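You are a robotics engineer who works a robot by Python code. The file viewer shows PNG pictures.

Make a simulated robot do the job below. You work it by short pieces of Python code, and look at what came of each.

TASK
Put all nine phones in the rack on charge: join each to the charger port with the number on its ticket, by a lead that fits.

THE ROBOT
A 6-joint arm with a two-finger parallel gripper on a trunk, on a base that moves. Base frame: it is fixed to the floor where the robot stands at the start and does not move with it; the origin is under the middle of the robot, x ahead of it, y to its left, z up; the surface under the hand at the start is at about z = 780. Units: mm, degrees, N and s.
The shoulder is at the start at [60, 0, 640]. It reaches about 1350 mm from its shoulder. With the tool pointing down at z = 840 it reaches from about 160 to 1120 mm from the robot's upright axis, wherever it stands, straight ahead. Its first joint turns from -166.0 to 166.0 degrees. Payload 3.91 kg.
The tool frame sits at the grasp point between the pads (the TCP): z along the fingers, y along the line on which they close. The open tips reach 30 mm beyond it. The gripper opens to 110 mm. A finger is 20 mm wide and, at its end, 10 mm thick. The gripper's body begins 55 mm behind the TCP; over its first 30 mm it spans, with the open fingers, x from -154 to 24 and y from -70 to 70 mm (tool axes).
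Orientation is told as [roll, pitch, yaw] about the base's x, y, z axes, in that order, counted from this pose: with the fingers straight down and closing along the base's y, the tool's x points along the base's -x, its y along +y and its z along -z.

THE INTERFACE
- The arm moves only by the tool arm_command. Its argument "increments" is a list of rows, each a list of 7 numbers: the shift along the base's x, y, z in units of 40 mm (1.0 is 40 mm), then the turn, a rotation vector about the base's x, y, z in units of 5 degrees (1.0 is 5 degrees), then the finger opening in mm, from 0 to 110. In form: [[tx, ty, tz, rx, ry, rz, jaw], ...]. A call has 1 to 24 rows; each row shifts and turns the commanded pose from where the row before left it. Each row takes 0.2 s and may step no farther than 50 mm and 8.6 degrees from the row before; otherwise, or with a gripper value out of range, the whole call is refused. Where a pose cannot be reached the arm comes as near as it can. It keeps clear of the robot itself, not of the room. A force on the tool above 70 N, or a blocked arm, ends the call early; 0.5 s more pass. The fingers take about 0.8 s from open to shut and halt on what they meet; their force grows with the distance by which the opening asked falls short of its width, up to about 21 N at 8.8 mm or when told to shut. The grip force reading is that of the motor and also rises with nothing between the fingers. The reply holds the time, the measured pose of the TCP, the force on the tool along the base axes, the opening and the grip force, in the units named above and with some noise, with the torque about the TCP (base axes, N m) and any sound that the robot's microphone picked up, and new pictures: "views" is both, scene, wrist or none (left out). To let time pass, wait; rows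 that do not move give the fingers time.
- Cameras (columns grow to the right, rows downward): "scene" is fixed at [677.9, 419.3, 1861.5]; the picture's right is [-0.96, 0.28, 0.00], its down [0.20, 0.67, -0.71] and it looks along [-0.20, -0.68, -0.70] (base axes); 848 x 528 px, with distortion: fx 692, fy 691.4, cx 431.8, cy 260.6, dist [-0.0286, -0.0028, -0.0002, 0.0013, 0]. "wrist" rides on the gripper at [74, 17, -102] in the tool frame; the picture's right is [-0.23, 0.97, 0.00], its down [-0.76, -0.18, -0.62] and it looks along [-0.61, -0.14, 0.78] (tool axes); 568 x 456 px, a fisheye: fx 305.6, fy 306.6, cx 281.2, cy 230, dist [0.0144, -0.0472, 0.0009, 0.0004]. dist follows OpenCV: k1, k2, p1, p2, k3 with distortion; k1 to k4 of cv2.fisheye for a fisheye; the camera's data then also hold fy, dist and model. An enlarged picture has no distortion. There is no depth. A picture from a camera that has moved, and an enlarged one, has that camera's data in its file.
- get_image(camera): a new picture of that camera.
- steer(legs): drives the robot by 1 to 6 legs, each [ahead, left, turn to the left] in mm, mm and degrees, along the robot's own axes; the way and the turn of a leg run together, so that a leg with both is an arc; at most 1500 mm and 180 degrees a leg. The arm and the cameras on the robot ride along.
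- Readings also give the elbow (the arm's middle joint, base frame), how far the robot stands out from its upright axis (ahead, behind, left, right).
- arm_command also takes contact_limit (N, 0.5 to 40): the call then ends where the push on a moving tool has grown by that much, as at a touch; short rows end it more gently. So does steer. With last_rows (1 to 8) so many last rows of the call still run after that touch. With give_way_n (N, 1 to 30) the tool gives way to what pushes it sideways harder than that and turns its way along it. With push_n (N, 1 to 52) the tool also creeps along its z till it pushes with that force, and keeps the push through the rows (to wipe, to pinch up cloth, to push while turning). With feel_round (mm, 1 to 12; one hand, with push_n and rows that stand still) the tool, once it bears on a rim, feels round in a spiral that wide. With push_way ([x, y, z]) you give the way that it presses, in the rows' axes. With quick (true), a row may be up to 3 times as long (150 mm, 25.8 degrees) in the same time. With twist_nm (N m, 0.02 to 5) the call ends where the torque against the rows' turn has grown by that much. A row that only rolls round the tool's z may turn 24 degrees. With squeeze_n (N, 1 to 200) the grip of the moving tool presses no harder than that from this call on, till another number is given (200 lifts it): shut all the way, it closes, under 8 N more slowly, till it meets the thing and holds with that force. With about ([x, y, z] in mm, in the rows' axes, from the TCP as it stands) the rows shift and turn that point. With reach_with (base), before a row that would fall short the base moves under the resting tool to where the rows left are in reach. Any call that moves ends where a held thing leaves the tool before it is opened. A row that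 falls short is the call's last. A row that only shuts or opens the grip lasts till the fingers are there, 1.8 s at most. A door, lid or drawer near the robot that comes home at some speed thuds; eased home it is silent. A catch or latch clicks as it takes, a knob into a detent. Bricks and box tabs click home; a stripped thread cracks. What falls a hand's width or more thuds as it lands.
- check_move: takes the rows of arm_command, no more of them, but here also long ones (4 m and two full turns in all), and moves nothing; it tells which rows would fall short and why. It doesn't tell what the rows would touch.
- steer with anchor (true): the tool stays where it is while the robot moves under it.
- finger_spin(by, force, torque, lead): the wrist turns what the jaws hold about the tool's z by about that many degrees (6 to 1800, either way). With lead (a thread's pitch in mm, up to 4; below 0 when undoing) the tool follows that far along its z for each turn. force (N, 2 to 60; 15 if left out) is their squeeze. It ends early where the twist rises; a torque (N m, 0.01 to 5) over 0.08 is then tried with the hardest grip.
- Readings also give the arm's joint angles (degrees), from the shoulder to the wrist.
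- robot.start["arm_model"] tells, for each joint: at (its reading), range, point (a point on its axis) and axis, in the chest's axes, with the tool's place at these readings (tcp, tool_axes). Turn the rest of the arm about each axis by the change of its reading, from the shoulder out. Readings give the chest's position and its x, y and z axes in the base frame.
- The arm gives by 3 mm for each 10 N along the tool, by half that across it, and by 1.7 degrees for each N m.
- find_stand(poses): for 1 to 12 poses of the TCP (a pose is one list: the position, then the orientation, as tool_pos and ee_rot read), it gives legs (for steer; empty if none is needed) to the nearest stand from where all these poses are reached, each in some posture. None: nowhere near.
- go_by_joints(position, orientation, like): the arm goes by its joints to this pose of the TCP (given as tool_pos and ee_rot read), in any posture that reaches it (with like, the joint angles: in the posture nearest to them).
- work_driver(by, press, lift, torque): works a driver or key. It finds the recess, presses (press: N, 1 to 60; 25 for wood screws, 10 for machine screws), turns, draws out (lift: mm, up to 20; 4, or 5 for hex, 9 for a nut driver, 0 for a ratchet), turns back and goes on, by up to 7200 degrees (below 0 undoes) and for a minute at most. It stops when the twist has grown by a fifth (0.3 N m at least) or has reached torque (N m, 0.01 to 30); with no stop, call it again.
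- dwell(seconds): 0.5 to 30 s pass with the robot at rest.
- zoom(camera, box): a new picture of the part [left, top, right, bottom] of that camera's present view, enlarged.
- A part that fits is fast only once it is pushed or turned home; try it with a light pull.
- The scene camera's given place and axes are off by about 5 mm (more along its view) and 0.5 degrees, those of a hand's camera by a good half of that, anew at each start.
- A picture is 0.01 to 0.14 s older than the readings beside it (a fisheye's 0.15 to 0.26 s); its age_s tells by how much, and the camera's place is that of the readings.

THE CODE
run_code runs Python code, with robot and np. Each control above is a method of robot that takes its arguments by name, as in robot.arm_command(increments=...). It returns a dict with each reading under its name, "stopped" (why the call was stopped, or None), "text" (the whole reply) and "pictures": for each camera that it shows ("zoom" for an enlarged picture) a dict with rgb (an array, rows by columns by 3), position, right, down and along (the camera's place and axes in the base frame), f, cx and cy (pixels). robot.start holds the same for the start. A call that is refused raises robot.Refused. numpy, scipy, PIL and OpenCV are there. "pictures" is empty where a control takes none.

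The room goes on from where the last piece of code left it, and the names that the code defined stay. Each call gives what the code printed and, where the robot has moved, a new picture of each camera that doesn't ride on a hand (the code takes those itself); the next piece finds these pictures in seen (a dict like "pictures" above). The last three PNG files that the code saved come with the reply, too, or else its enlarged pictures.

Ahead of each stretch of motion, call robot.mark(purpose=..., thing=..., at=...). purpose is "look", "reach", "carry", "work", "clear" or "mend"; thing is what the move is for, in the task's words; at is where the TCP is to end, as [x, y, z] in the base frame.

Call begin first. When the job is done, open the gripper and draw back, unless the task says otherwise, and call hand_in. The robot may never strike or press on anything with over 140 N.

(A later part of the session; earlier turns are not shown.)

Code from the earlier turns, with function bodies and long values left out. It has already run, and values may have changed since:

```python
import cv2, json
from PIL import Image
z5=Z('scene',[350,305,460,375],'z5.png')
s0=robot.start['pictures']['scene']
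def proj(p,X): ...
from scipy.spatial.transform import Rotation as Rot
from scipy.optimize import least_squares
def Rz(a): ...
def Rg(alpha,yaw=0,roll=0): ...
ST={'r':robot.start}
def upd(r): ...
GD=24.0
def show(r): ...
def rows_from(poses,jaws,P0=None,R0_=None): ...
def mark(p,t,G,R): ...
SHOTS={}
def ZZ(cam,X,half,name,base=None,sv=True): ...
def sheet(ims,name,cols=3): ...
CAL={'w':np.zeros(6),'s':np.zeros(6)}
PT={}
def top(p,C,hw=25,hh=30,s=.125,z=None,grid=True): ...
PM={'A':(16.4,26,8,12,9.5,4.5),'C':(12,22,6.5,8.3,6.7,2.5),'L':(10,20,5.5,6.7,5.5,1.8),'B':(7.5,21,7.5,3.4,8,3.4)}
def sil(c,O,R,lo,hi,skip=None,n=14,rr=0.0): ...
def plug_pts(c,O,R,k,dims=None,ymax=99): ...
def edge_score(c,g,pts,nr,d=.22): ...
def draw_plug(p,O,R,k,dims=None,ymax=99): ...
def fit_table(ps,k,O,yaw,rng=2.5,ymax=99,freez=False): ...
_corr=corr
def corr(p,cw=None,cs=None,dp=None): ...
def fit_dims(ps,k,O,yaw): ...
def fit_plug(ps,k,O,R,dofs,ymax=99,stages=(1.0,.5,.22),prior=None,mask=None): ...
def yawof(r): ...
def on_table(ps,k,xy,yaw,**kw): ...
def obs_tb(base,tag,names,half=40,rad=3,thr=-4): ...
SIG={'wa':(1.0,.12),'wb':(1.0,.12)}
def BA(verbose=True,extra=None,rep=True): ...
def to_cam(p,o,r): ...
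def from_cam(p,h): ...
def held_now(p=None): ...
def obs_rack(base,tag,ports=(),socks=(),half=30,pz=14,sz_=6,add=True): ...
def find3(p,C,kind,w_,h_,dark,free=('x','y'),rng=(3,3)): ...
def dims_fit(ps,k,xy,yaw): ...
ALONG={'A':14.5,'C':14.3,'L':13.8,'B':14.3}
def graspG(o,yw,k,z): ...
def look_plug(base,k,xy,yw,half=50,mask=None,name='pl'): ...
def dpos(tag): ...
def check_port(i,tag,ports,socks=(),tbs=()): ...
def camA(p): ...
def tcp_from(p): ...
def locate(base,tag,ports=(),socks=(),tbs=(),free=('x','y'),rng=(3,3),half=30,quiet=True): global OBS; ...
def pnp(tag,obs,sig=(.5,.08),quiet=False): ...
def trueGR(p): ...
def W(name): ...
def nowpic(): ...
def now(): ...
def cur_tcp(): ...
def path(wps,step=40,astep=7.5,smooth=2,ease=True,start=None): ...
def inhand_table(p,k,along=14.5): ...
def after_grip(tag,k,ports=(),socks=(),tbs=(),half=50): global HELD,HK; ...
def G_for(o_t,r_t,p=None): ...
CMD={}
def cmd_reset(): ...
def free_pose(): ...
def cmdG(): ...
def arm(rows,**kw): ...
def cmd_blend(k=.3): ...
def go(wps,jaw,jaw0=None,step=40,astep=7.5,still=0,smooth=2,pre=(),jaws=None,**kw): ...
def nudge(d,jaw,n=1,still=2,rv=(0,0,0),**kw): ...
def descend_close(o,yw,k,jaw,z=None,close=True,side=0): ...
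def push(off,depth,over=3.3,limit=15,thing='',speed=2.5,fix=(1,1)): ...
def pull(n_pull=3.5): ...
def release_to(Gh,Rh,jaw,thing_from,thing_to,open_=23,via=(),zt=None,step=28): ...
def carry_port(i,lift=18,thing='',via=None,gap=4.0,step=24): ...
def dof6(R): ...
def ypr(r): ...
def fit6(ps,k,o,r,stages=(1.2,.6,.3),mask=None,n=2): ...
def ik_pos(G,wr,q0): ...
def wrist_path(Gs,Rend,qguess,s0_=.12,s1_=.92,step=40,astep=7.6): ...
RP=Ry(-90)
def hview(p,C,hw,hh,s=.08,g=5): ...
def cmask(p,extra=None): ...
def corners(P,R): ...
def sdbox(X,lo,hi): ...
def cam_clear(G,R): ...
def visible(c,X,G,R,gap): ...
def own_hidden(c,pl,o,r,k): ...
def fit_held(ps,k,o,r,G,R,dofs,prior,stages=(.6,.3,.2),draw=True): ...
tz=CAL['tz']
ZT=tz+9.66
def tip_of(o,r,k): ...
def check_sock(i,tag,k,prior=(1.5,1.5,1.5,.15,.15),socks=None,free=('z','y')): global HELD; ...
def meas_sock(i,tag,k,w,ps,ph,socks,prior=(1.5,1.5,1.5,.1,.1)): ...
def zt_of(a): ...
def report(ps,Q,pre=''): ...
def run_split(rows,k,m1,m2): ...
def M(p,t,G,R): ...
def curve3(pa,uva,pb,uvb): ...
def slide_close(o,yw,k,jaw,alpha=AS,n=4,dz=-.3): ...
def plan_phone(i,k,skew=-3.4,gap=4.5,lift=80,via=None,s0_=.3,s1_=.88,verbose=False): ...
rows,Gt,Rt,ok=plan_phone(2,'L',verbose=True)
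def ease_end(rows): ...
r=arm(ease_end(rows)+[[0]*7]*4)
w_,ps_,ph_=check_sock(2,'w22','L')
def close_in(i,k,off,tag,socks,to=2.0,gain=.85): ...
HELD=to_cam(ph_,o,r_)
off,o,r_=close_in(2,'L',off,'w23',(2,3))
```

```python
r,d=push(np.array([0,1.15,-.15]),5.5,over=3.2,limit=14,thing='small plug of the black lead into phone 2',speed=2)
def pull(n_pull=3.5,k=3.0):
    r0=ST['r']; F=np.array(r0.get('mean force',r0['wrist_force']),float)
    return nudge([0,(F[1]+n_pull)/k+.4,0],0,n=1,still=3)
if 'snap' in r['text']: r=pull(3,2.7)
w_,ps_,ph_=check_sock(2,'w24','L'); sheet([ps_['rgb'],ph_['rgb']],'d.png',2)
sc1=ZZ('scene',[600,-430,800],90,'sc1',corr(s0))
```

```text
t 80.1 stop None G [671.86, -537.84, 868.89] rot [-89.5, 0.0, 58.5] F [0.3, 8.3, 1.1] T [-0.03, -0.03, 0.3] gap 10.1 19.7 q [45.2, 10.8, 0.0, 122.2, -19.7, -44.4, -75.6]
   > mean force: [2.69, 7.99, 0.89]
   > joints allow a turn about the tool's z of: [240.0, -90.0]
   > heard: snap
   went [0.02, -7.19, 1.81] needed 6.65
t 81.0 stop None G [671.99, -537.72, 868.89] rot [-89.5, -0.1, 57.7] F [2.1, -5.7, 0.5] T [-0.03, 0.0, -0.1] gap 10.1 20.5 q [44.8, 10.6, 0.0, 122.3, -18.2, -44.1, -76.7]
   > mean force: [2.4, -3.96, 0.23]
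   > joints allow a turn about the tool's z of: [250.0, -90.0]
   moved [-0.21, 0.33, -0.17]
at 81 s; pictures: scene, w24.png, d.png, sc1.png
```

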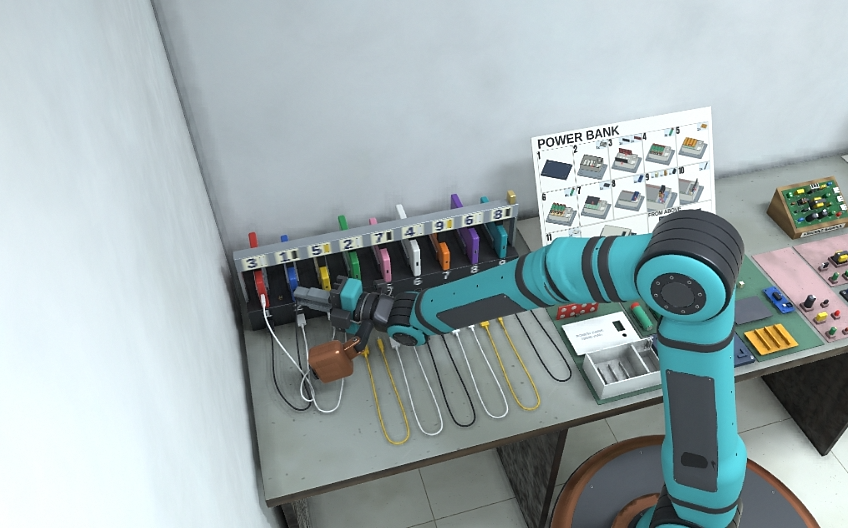

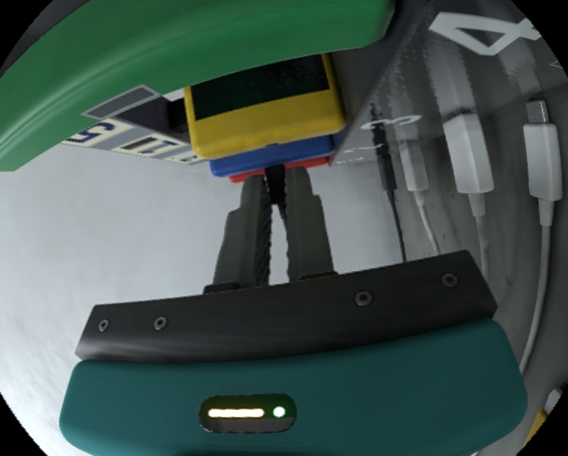

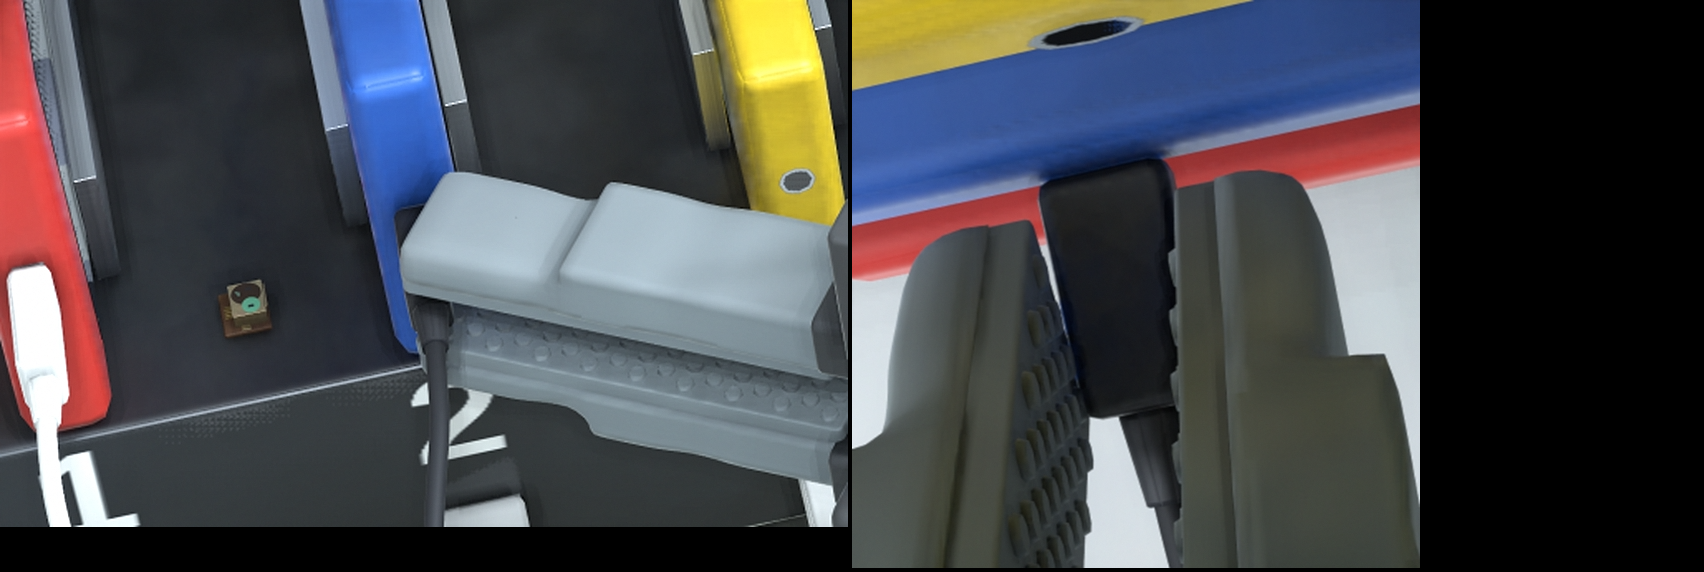

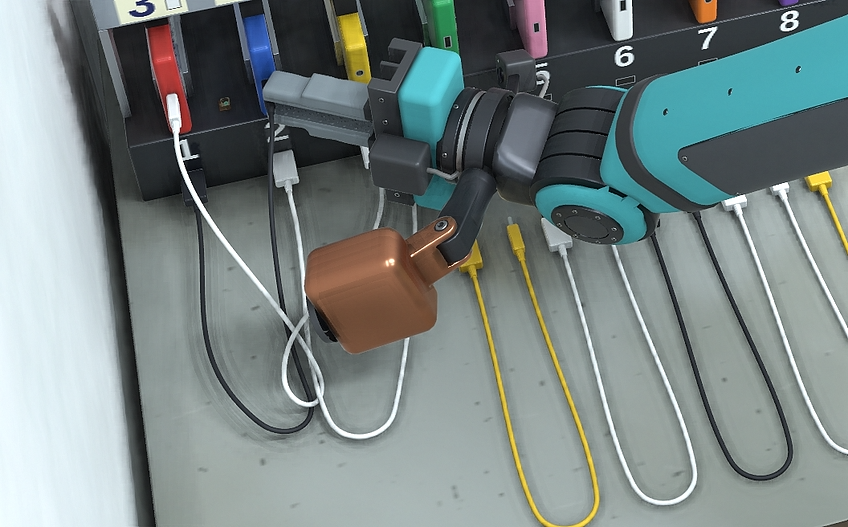

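```python
def unroll_to(Gh,Rh,jaw,t_from,t_to,zt,open_=19,via=None,s1_=.78):
    G=cmdG(); R=CMD['R']; b=G-R[:,2]*30+np.array([0,2,0]); f=(741-Gh[0])/500
    qg=[30+40*f,15-25*f,0,98+32*f,-27+10*f,55-15*f,-108-35*f]
    m=np.array([.35*b[0]+.65*Gh[0],max(Gh[1],-480)-10,884.])
    ps,Q=wrist_path([b]+([m] if via is None else list(via))+[Gh+np.array([0,0,32]),Gh],Rh,qg,s0_=.12,s1_=s1_,step=30)
    lows=[corners(p,r)[:,2].min() for p,r in ps]; cc=[min(cam_clear(p+GD*r[:,2],r).values()) for p,r in ps]
    print('rows',len(ps),'low',np.round(lows).astype(int).tolist(),'cam',np.round(cc).astype(int).tolist(),'q',Q[-1])
    js=[open_,open_]+list(np.linspace(open_,jaw,len(ps)-2)); rows=[[0,0,0,0,0,0,open_]]+ease_end(rows_from(ps,js,*free_pose()))
    ck=robot.check_move(increments=rows)['text']; print(ck)
    if 'every row' not in ck or min(cc)<4 or min(lows)<797: print('NOT RUN'); return None
    return run_split(rows+[[0,0,0,0,0,0,jaw]]*3,3,M('clear',t_from,ps[1][0]+GD*ps[1][1][:,2],ps[1][1]),M('reach',t_to,np.r_[Gh[:2],zt],Rh))
def cmd_blend(k=.4,axes=(1,1,1)):
    G,R=now(); e=G-cmdG(); rv=Rot.from_matrix(R@CMD['R'].T).as_rotvec(); g=cmdG()+k*e*np.array(axes)
    CMD['R']=Rot.from_rotvec(k*rv).as_matrix()@CMD['R']; CMD['P']=g-GD*CMD['R'][:,2]; print('   true-cmd',e.round(2).tolist(),np.degrees(rv).round(2).tolist())
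def pnp(tag,obs,sig=(.9,.09),quiet=False):
    def f(d):
        r=[]
        for sh,n,uv,_ in obs:
            p=SHOTS[sh]; c=_corr(p,None,None,d); sg=(.07 if n[:2]!='tb' else .25)*p['f']/abs((PT[n]-c['position'])@c['along'])
            r+=list((proj(c,PT[n])[0]-uv)/sg)
        return np.r_[r,d[:3]/sig[0],d[3:]/sig[1]]
    s=least_squares(f,np.zeros(6),loss='soft_l1',f_scale=1.5); CAL['dp'][tag]=s.x; SIG[tag]=sig
    if not quiet: print('pnp',s.x.round(2).tolist(),'sd',np.sqrt(np.diag(np.linalg.inv(s.jac.T@s.jac)))[:3].round(2).tolist(),'res',{o[1]:round(float(np.abs(s.fun[2*i:2*i+2]).max()),1) for i,o in enumerate(obs)})
Gh=graspG((509.1,-455.1),0,'A',802); Rh=Rg(25,0)
r=unroll_to(Gh,Rh,21,'small plug of the black lead in phone 2','big plug of the white lead for port 4',ZT)
if r:
    w_=W('w25'); ims=locate(w_,'w25',(4,5,6,7),(),['tb1','tb7'],free=('x','z'),rng=(3,7)); cmd_blend()
    p,o,yw=look_plug(w_,'A',(509.1,-455.1),0); print('G-o',(now()[0]-o)@Rz(yw)); Image.fromarray(draw_plug(p,o,Rz(yw),'A')).save('d.png')
```

```text
rows 16 low [816, 820, 822, 824, 828, 832, 837, 843, 850, 856, 861, 860, 857, 846, 824, 814] cam [14, 33, 46, 55, 67, 79, 92, 106, 119, 129, 135, 137, 134, 123, 103, 96] q [  37.5    1.2    0.   116.9  -26.5   49.  -112. ]
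every row is in reach
t 87.8 stop None G [508.64, -440.32, 802.88] rot [-0.1, 25.2, 90.0] F [-0.7, -0.5, -0.7] T [0.03, -0.02, -0.01] gap 20.2 0.0 q [37.4, 1.2, 0.0, 117.1, -26.6, 48.7, -111.9]
   > mean force: [-0.08, -0.33, -0.11]
   > joints allow a turn about the tool's z of: [280.0, -60.0]
pnp [-0.15, 0.39, 0.11, 0.04, -0.02, -0.06] sd [0.29, 0.37, 0.31] res {'tb1': 0.0, 'tb7': 0.9, 'port4': 0.2}
   true-cmd [0.7, 1.98, 0.77] [-0.18, -0.09, -0.02]
plug [509.2, -455.19, 782.89] -0.0 9.9
G-o [ 0.6 16.6 19.9]
at 88 s; pictures: scene, w25.png, d.png
```

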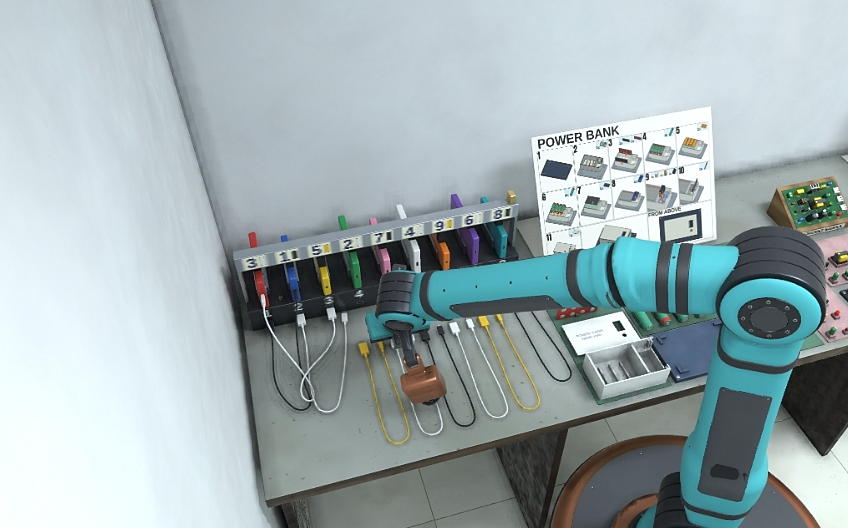

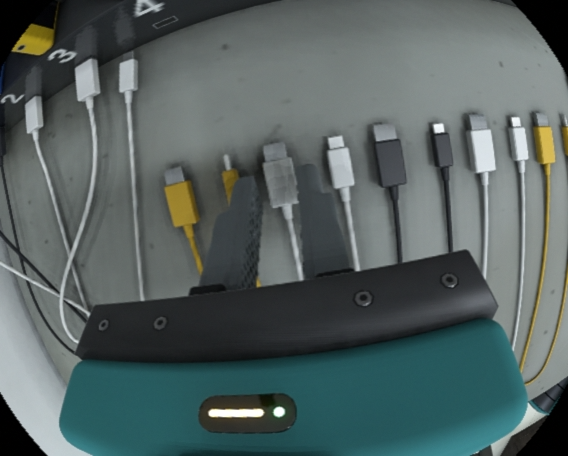

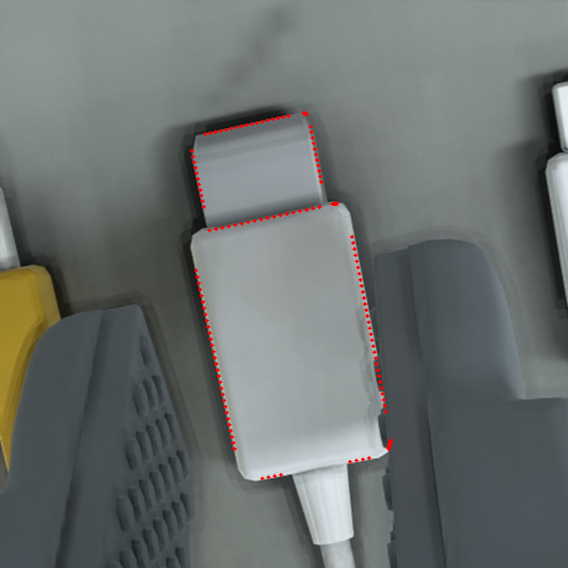

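```python
def after_grip(tag,k,ports=(),socks=(),tbs=(),half=50,alpha=25):
    global HELD,HK
    w=W(tag); ims=locate(w,tag,ports,socks,tbs,free=('x','z'),rng=(3,7))
    Fz=ST['r'].get('mean force',ST['r']['wrist_force'])[2]; dz=now()[0][2]-zt_of(alpha); print('above touch',round(dz,2),'Fz',Fz)
    if Fz>.9: CAL['dp'][tag][2]-=.8*dz
    p=ZZ('wrist',now()[0]+np.array([0,-8,-5]),half,tag+'_h',corr(w),sv=False); p['tag']=tag
    o,r_=inhand_table(p,k,ALONG[k]); HELD=to_cam(p,o,r_); HK=k; print('HELD',HELD[0].round(2).tolist())
    Image.fromarray(draw_plug(p,o,r_,k)).save('e.png'); return w
cmd_blend(.4)
r=descend_close(o,0,'A',21,z=ZT-.7)
w_=after_grip('w26','A',(4,),(),['tb1','tb7','tb4'])
```

```text
true-cmd [0.42, 1.19, 0.46] [-0.11, -0.05, -0.01]
t 89.7 stop None G [510.08, -440.7, 790.13] rot [0.1, 24.9, 90.1] F [0.4, -1.2, 2.3] T [-0.02, -0.02, 0.02] gap 15.0 21.5 q [37.5, 1.9, 0.0, 117.8, -27.0, 47.5, -111.2]
   > mean force: [-0.21, -0.17, 1.21]
   > joints allow a turn about the tool's z of: [280.0, -60.0]
   off target [0.65, 0.28, 0.21]
pnp [0.19, -0.56, 0.61, 0.03, 0.02, -0.01] sd [0.27, 0.29, 0.17] res {'tb1': 0.2, 'tb7': 1.9, 'tb4': 0.6, 'port4': 0.3}
above touch 0.12 Fz 1.21
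on table [509.89, -455.48, 782.89] yaw 0.2 tool yaw 0.0 sc 9.2 G-o [0.2, 14.59, 5.69]
HELD [-3.83, -33.31, 153.97]
at 90 s; pictures: scene, w26.png, e.png
```

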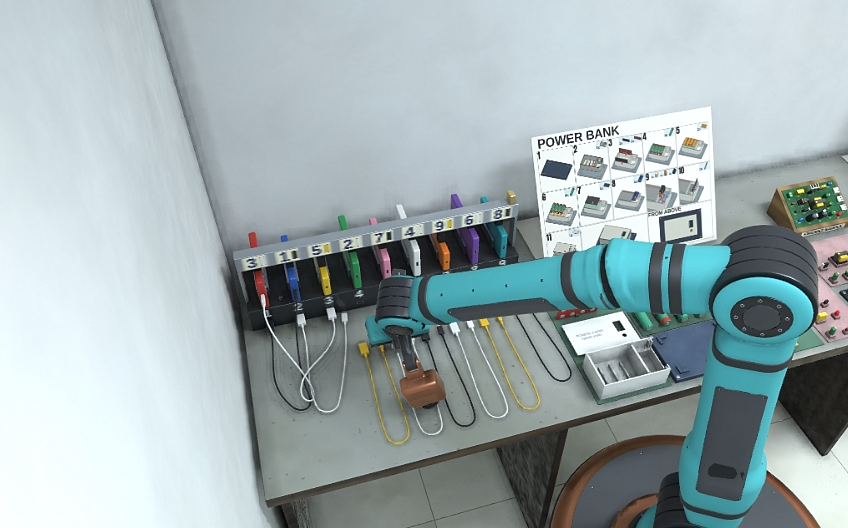

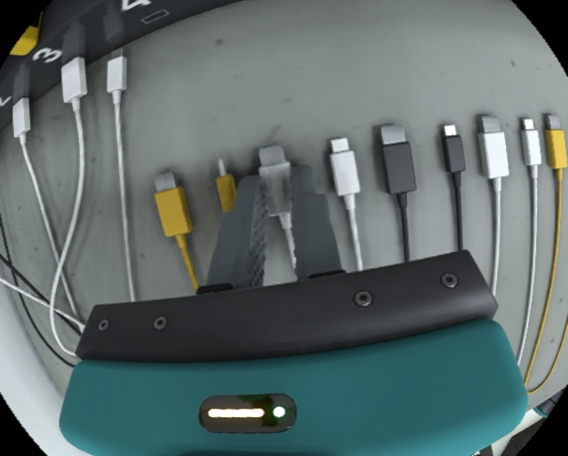

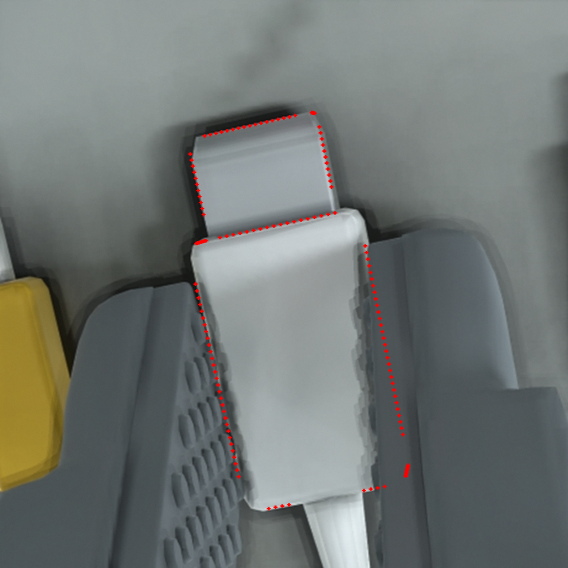

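```python
r=carry_port(4,lift=22,thing='big plug of the white lead to port 4',gap=4.5)
off,r_=check_port(4,'w27',(4,5,6),(3,4,5),['tb1']); cmd_blend()
```

```text
t 91.8 stop None G [553.68, -524.43, 802.6] rot [0.0, 24.7, 89.9] F [-0.1, 0.4, -0.3] T [0.01, -0.01, -0.02] gap 15.0 20.9 q [41.0, 9.2, 0.0, 107.5, -24.8, 49.1, -116.9]
   > mean force: [-0.09, -0.09, -0.15]
   > joints allow a turn about the tool's z of: [290.0, -50.0]
   off target [0.63, 1.44, -1.93] [0.16, 0.02, 0.06] 10 rows
pnp [-1.19, -1.13, -0.05, 0.03, -0.06, 0.04] sd [0.12, 0.1, 0.11] res {'tb1': 0.4, 'port4': 0.3, 'port5': 0.6, 'sock4': 0.2, 'sock5': 0.4}
tip off [-0.36, 5.02, -2.03] rot [ 0.2 -0.   0.1] slip [0.01, 0.09, -0.02]
   true-cmd [-0.4, 0.41, -1.95] [0.19, -0.04, 0.1]
at 92 s; pictures: scene, w27.png, d.png
```

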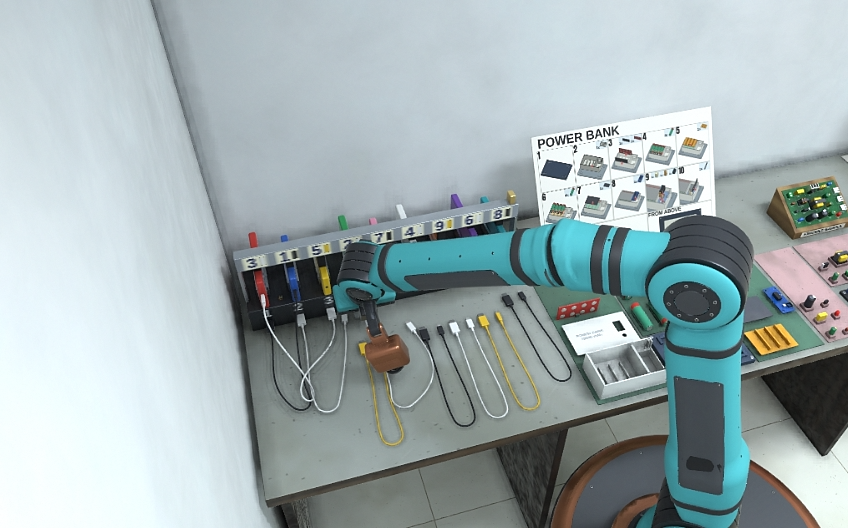

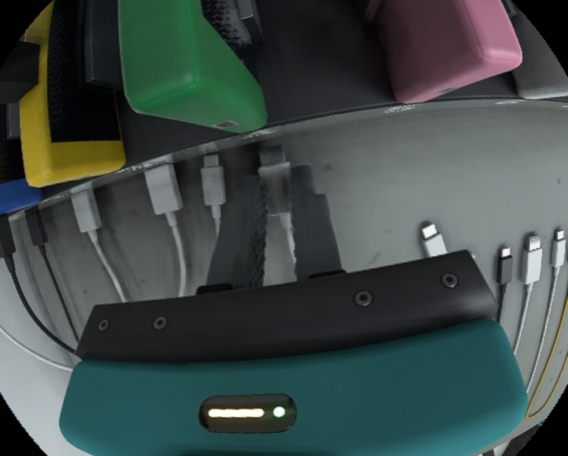

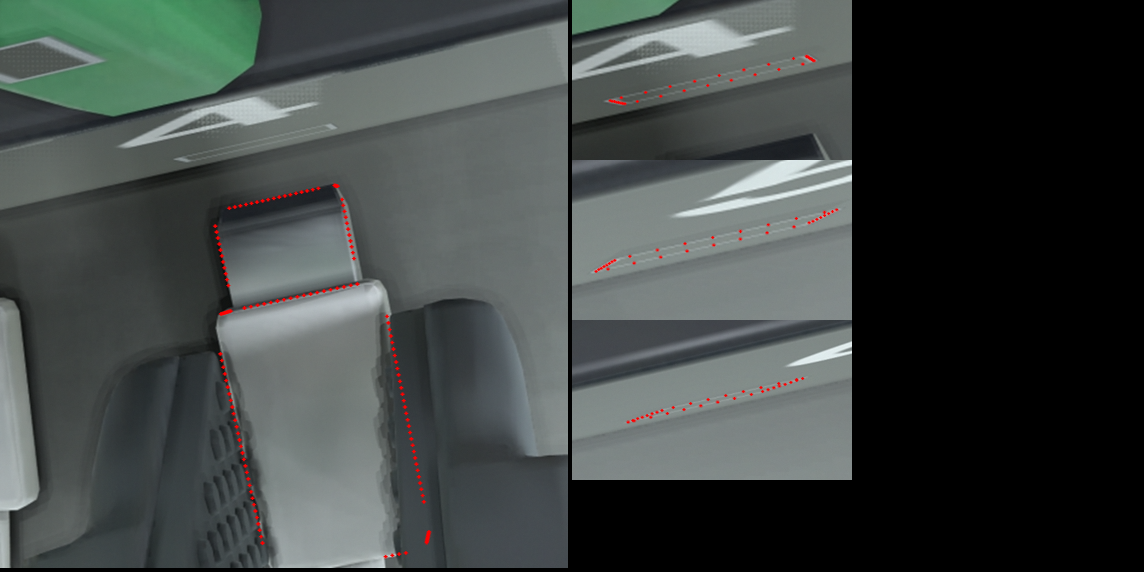

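```python
r,d=push(off,9.2,thing='big plug of the white lead into port 4',fix=(.7,.8))
if 'snap' in r['text']: r=pull()
sc1=ZZ('scene',[520,-430,790],70,'sc1',corr(s0))
w_=W('w28'); k6=ZZ('wrist',[600,-530,785],50,'k6',corr(w_)); k6['tag']='w28'
```

```text
t 94.2 stop None G [554.73, -539.02, 806.66] rot [0.2, 23.9, 90.1] F [0.6, 14.3, -2.1] T [0.41, 0.04, -0.05] gap 15.0 20.8 q [42.1, 10.2, 0.0, 105.7, -23.3, 49.8, -119.1]
   > mean force: [-0.41, 13.57, -1.61]
   > joints allow a turn about the tool's z of: [290.0, -50.0]
   > heard: snap
   went [0.49, -13.44, 1.52] needed 14.22
t 95.1 stop None G [554.86, -538.99, 806.48] rot [0.3, 24.6, 89.9] F [-3.1, 0.0, -4.1] T [0.08, 0.08, -0.08] gap 15.0 21.2 q [41.8, 10.1, 0.0, 106.0, -24.2, 49.6, -118.1]
   > mean force: [-2.5, 1.0, -3.95]
   > joints allow a turn about the tool's z of: [290.0, -50.0]
   moved [0.4, -0.81, 0.2]
at 95 s; pictures: scene, sc1.png, w28.png, k6.png
```

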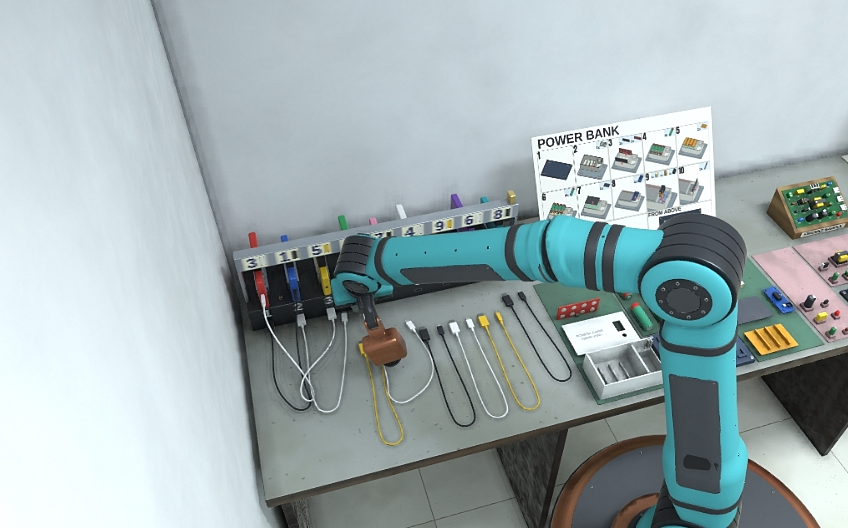

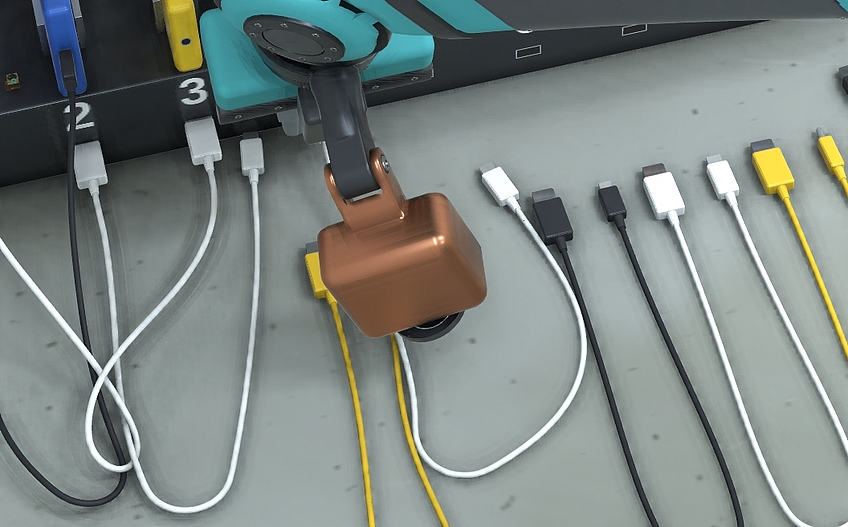

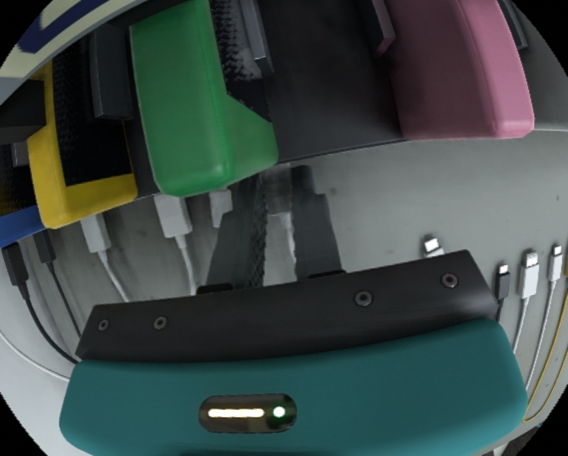

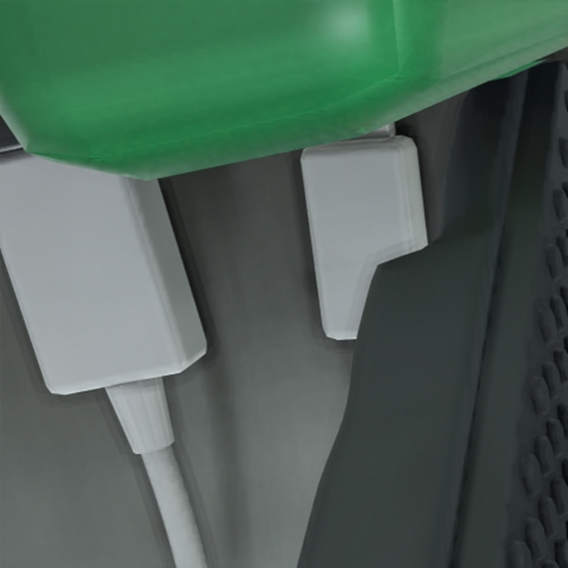

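```python
r=upd(robot.dwell(seconds=0.5)); show(r)
if r.get('mean force',r['wrist_force'])[1]>-1.5: r=nudge([0,1.3,0],0,still=3)
o3,y3,sc=on_table([k6,sc1],'C',(592,-537),0,stages=(2,1,.5,.25)); print(o3,y3,sc)
```

```text
t 95.6 stop None G [554.86, -538.99, 806.48] rot [0.3, 24.6, 89.9] F [-3.4, -1.4, -3.5] T [0.04, 0.09, -0.13] gap 15.0 20.5 q [41.8, 10.1, 0.0, 106.0, -24.4, 49.6, -118.0]
   > mean force: [-3.57, -1.39, -4.21]
t 96.5 stop None G [555.49, -538.74, 805.25] rot [0.3, 25.0, 90.1] F [-1.8, -9.2, -4.0] T [-0.13, 0.05, -0.04] gap 15.0 21.0 q [41.6, 10.0, 0.0, 106.2, -24.9, 49.3, -117.6]
   > mean force: [-1.93, -8.74, -3.71]
   > joints allow a turn about the tool's z of: [290.0, -50.0]
   moved [0.21, 1.14, 1.3]
[ 590.4 -544.4  782.1] -7.718972582408358 6.8893642
at 97 s; pictures: scene
```

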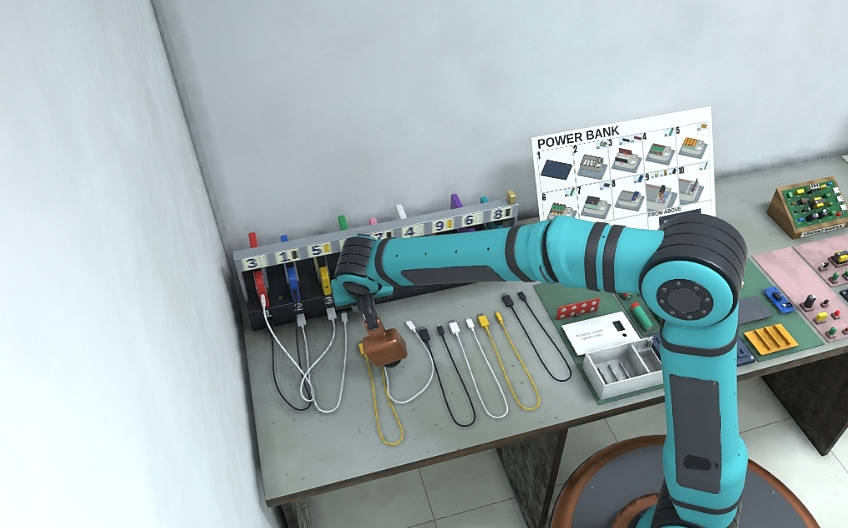

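```python
w_=W('w29'); a=ZZ('wrist',PT['port4']+np.array([0,8,0]),40,'k7',corr(w_),sv=False); 
b=SHOTS['w28']; print(ST['r']['text'])
sheet([a['rgb'],cv2.resize(b['rgb'][135:215,235:315],(568,568),interpolation=cv2.INTER_CUBIC),cv2.resize(w_['rgb'][135:215,235:315],(568,568),interpolation=cv2.INTER_CUBIC)],'d.png',3)
```

```text
clock: 96.5
tool_pos: [555.6, -528.6, 827.0]
ee_rot: [0.3, 25.0, 90.1]
wrist_force: [-1.8, -9.2, -4.0]
mean force: [-1.93, -8.74, -3.71]
ft_torque: [-0.13, 0.05, -0.04]
finger_gap: 15.0
finger_force: 21.0
joint angles: [41.6, 10.0, 0.0, 106.2, -24.9, 49.3, -117.6]
elbow: [170.8, -97.3, 1215.6]
joints allow a turn about the tool's z of: [290.0, -50.0]
robot x, y, heading: [0.4, -1.9, -0.1]
stands out: [628.0, 305.0, 305.0, 571.0]
chest position: [61.9, -2.0, 639.2]
chest axes: [[1.0, -0.0002, -0.0031], [0.0002, 1.0, 0.0028], [0.0031, -0.0028, 1.0]]
at 97 s; pictures: w29.png, d.png
```

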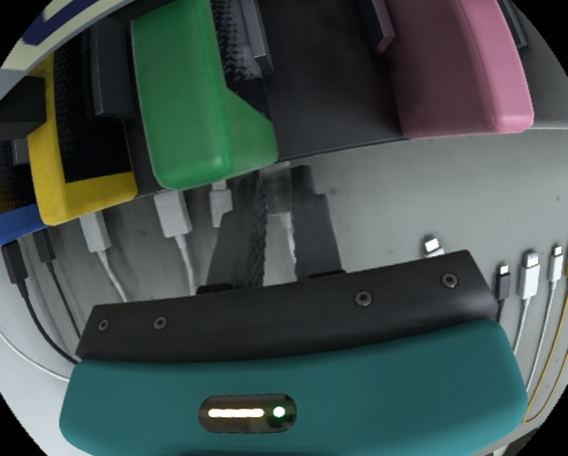

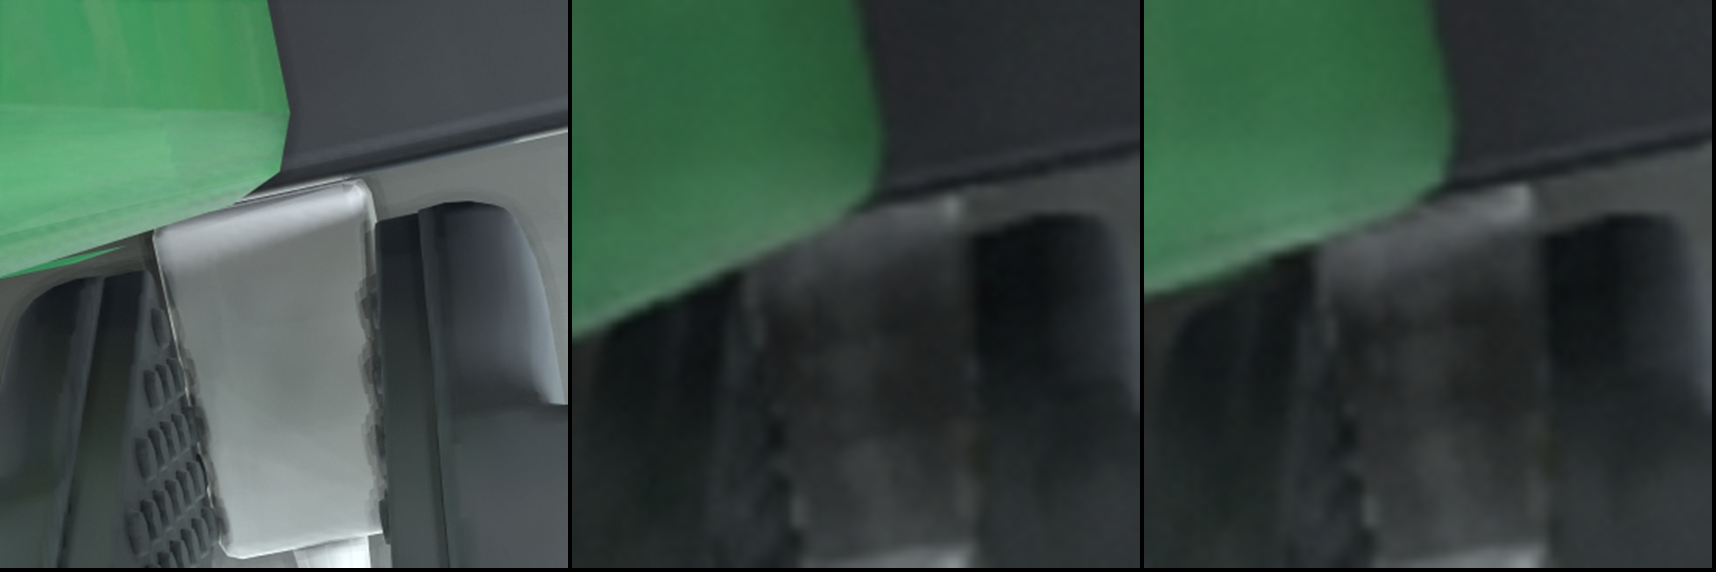

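```python
def release_to(Gh,Rh,jaw,thing_from,thing_to,open_=23,via=(),zt=None,step=28,ease=0):
    G=cmdG()+np.array([0,-ease,0]); R=CMD['R']; up=G-R[:,2]*24
    mark('clear',thing_from,up,R)
    P,_=free_pose(); r=arm([[0,-ease/40,0,0,0,0,open_],[0,0,0,0,0,0,open_]]+rows_from([(up-GD*R[:,2],R)],[open_],P+np.array([0,-ease,0]),R))
    mark('reach',thing_to,np.r_[Gh[:2],ZT if zt is None else zt],Rh)
    return go(list(via)+[(Gh+np.array([0,0,14]),Rh),(Gh,Rh)],jaw,jaw0=open_,step=step,still=3)
o,yw,sc=on_table([z5],'A',(571.3,-455),0,stages=(2,1,.5,.25)); print(o,yw)
Gh=graspG(o,0,'A',806)+np.array([1.5,0,0]); Rh=Rg(25,0)
r=release_to(Gh,Rh,20,'big plug of the white lead in port 4','big plug of the yellow lead for port 5',via=[([566,-470,830],Rh)],ease=2)
w_=W('w30'); ims=locate(w_,'w30',(5,),(),['tb1','tb7','tb3','tb2','tb10'],free=('x','z'),rng=(3,7)); cmd_blend()
p,o,yw=look_plug(w_,'A',o[:2],0,half=64); print('G-o',(now()[0]-o)@Rz(yw))
k1=ZZ('scene',[585,-535,798],26,'k1',corr(s0),sv=False)
sheet([draw_plug(p,o,Rz(yw),'A'),k1['rgb']],'d.png',2)
```

```text
[ 571.1 -455.   782.9] 0.022463649081662325
t 99.8 stop None G [572.1, -441.33, 809.3] rot [0.2, 24.7, 89.9] F [0.1, -0.1, -0.1] T [-0.01, 0.03, -0.02] gap 20.0 0.0 q [34.1, 5.9, 0.0, 111.0, -26.2, 51.8, -109.5]
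   > mean force: [-0.05, 0.14, -0.31]
   > joints allow a turn about the tool's z of: [280.0, -60.0]
   off target [0.28, -0.78, 0.01] [0.44, 0.23, -0.17] 8 rows
pnp [-0.48, -0.12, 0.91, -0.01, -0.0, -0.03] sd [0.35, 0.33, 0.39] res {'tb1': 0.4, 'tb2': 0.2, 'tb10': 0.3}
   true-cmd [-0.19, -0.93, 0.91] [0.43, 0.23, -0.19]
plug [571.29, -455.47, 782.89] -0.2 8.1
G-o [ 1.1 14.1 24. ]
at 100 s; pictures: scene, w30.png, d.png
```

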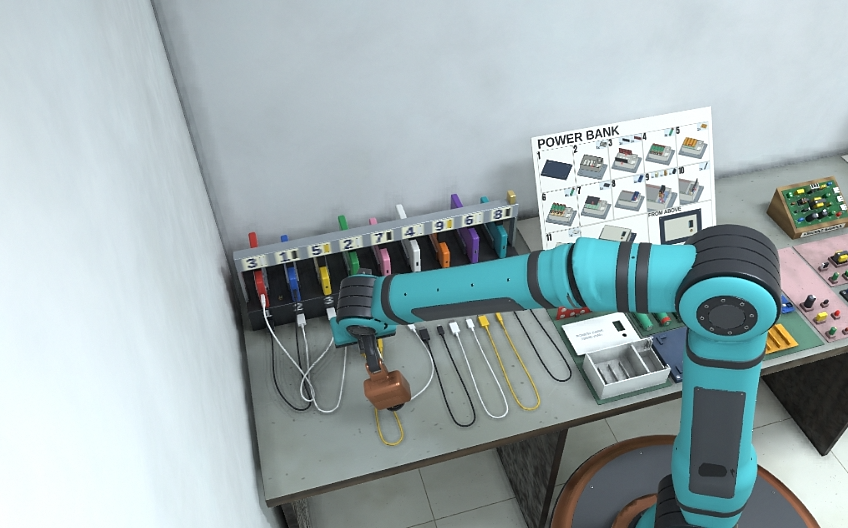

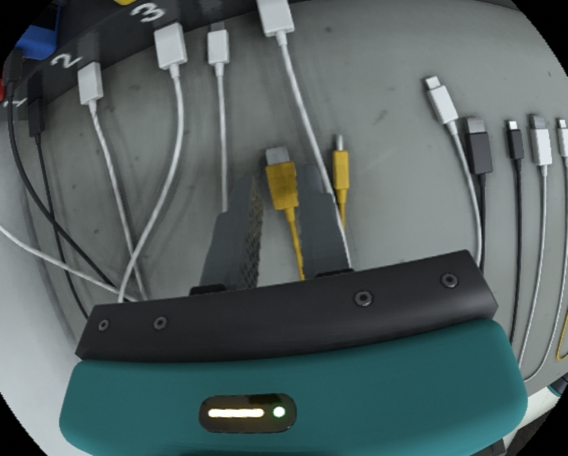

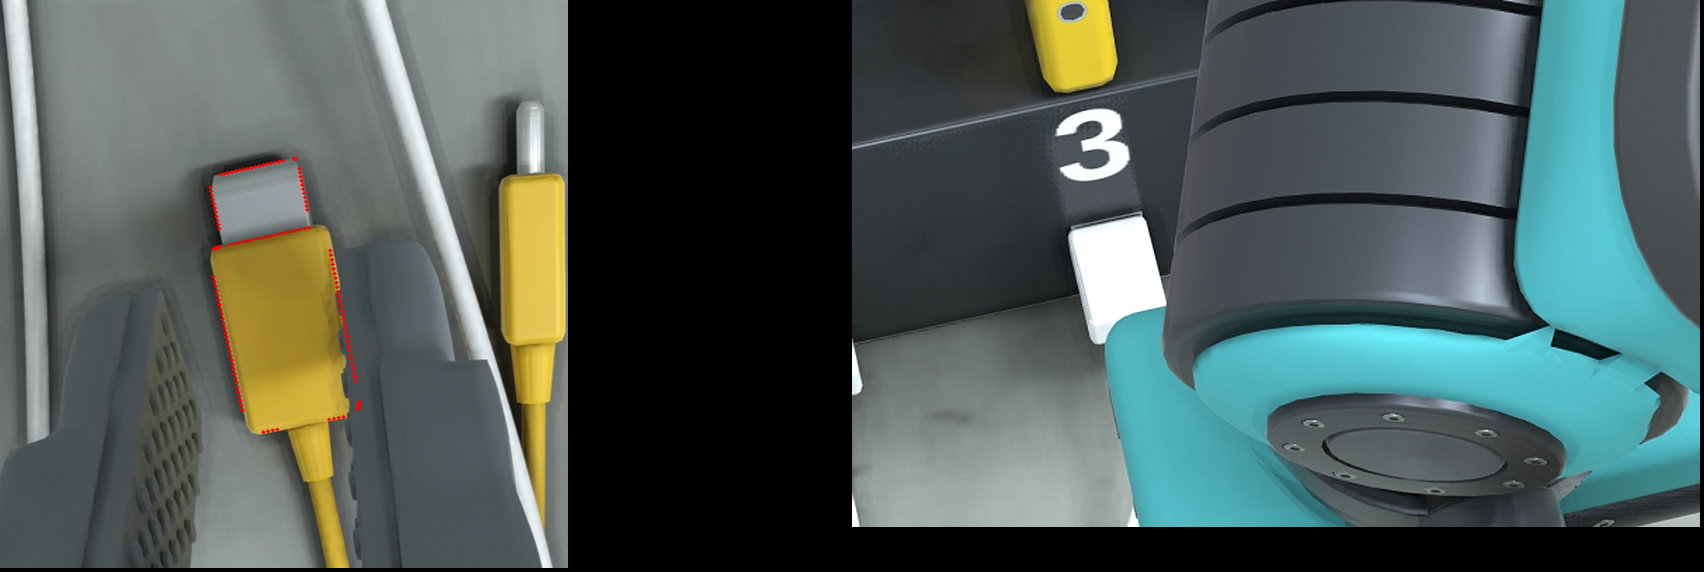

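```python
r=descend_close(o,0,'A',20,z=ZT-.5,side=.5)
w_=after_grip('w31','A',(),(),['tb1','tb3','tb2','tb10'])
```

```text
t 101.7 stop None G [571.76, -441.88, 790.07] rot [0.0, 25.1, 89.8] F [-1.6, 0.2, 1.4] T [-0.02, 0.02, -0.03] gap 14.8 21.0 q [34.0, 6.4, 0.0, 112.5, -27.5, 49.7, -108.1]
   > mean force: [-0.08, 0.3, 0.54]
   > joints allow a turn about the tool's z of: [280.0, -60.0]
   off target [-0.46, -0.25, 1.1]
pnp [-0.02, -0.37, 0.1, -0.01, 0.02, 0.04] sd [0.33, 0.32, 0.35] res {'tb1': 0.5, 'tb2': 0.3, 'tb10': 0.1}
above touch 0.69 Fz 0.54
on table [570.89, -455.85, 782.89] yaw 0.3 tool yaw -0.1 sc 8.6 G-o [0.4, 14.24, 6.35]
HELD [-3.5, -33.17, 154.7]
at 102 s; pictures: scene, w31.png, e.png
```

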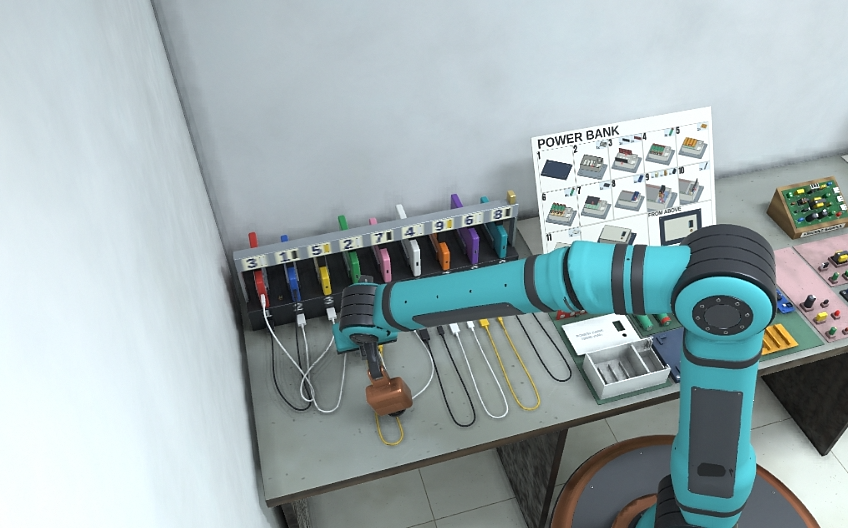

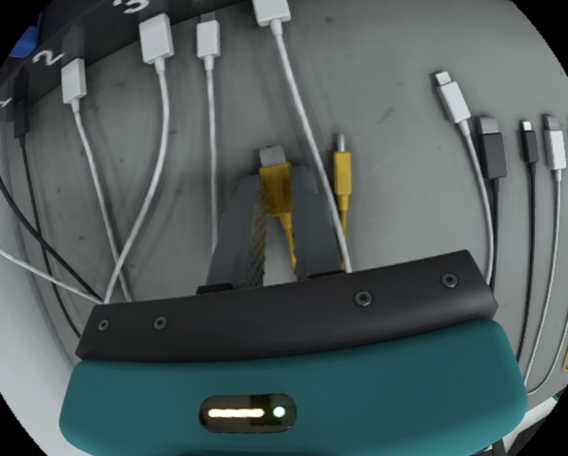

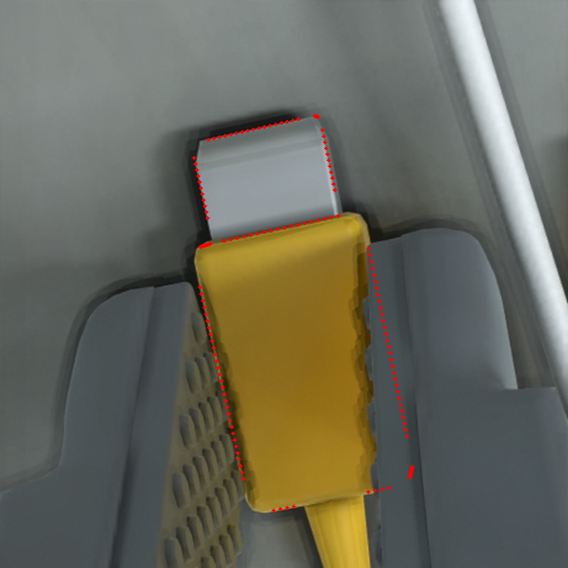

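```python
r=carry_port(5,lift=27,thing='big plug of the yellow lead to port 5',via=[(515,-472,816)],gap=4.5,step=27)
off,r_=check_port(5,'w32',(5,6,7),(4,5,6),['tb1']); cmd_blend()
```

```text
t 104.0 stop None G [492.49, -524.39, 804.72] rot [0.1, 25.4, 89.6] F [0.1, -0.1, -0.9] T [-0.03, 0.04, 0.03] gap 14.8 20.9 q [44.6, 5.0, 0.0, 112.5, -25.0, 46.8, -119.3]
   > mean force: [0.02, -0.18, -0.15]
   > joints allow a turn about the tool's z of: [290.0, -50.0]
   off target [-0.86, 0.18, -0.44] [-0.31, 0.13, 0.07] 11 rows
pnp [0.08, 0.4, 0.33, 0.05, -0.11, -0.12] sd [0.11, 0.09, 0.06] res {'tb1': 1.0, 'port5': 0.4, 'port6': 1.8, 'port7': 1.4, 'sock4': 0.4, 'sock5': 0.8, 'sock6': 0.3}
tip off [-0.57, 5.22, 0.05] rot [-0.3  0.  -0. ] slip [-0.1, 0.06, 0.0]
   true-cmd [-0.45, 0.68, -0.06] [-0.25, 0.02, -0.05]
at 104 s; pictures: scene, w32.png, d.png
```

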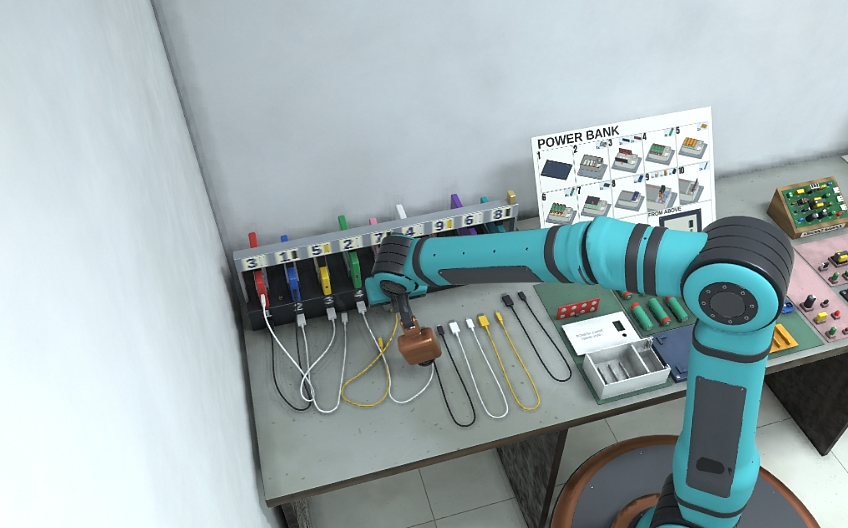

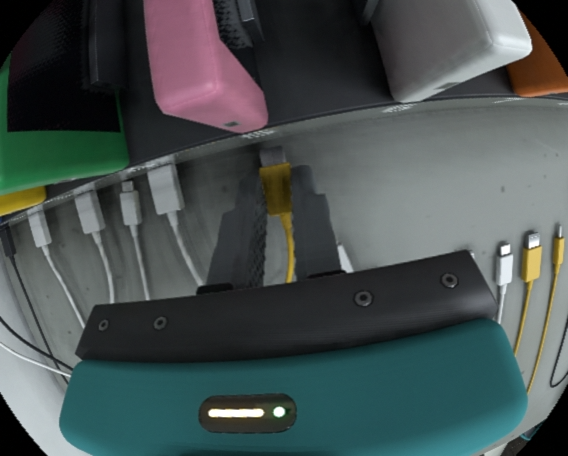

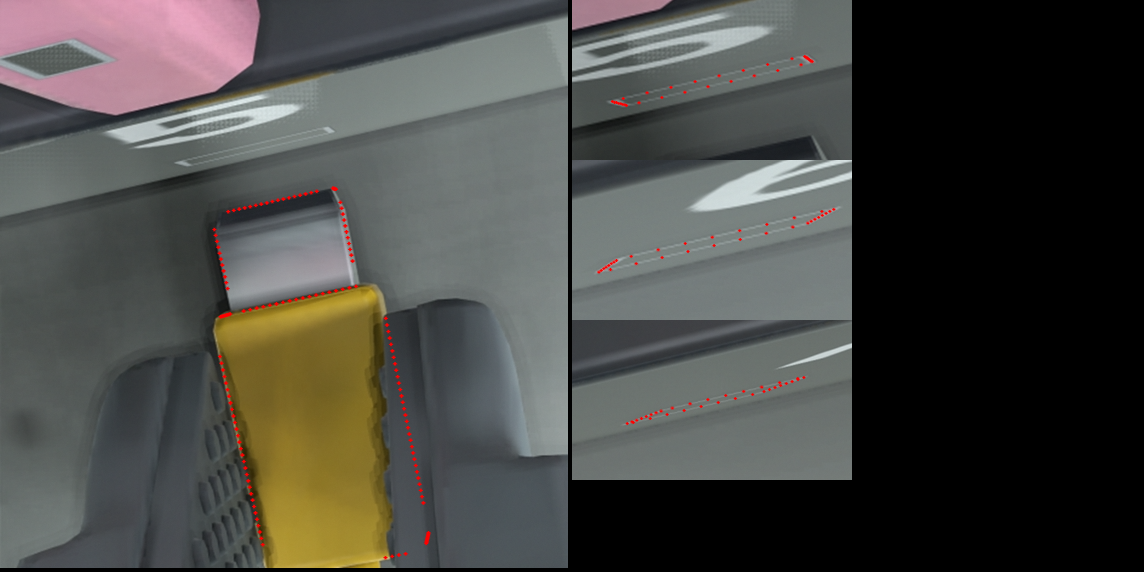

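```python
def pull(n_pull=3.5,k=3.0):
    r0=ST['r']; F=np.array(r0.get('mean force',r0['wrist_force']),float)
    return nudge([0,(F[1]+n_pull)/k+.4,0],0,n=1,still=4)
r,d=push(off,9.2,over=3.0,thing='big plug of the yellow lead into port 5',fix=(.8,.8))
if 'snap' in r['text']: r=pull()
k1=ZZ('scene',[585,-525,790],26,'k1',corr(s0))
sc1=ZZ('scene',[560,-430,790],70,'sc1',corr(s0))
o3,y3,sc=on_table([k1],'C',(590.4,-544),-5,stages=(2,1,.5,.25)); print(o3,y3,sc)
Image.fromarray(top(k1,[585,-520,tz+6.5],45,38,.1)).save('d.png')
```

```text
t 106.4 stop None G [492.95, -539.89, 806.78] rot [0.0, 24.6, 89.7] F [2.0, 13.4, -2.0] T [0.43, -0.03, 0.06] gap 14.8 20.7 q [45.8, 6.1, 0.0, 111.0, -23.4, 47.1, -121.8]
   > mean force: [1.63, 12.66, -1.95]
   > joints allow a turn about the tool's z of: [290.0, -50.0]
   > heard: snap
   went [-0.79, -13.92, 0.61] needed 14.42
t 107.5 stop None G [493.27, -539.05, 805.09] rot [-0.1, 25.8, 89.6] F [2.1, -7.6, 0.7] T [-0.17, -0.05, 0.05] gap 14.8 20.8 q [45.4, 5.8, 0.0, 111.7, -25.1, 46.3, -120.1]
   > mean force: [2.28, -4.4, 0.44]
   > joints allow a turn about the tool's z of: [290.0, -50.0]
   moved [0.38, -0.06, -0.6]
[ 590.1 -544.7  782.1] -9.418386474126581 10.909315
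at 108 s; pictures: scene, k1.png, sc1.png, d.png
```

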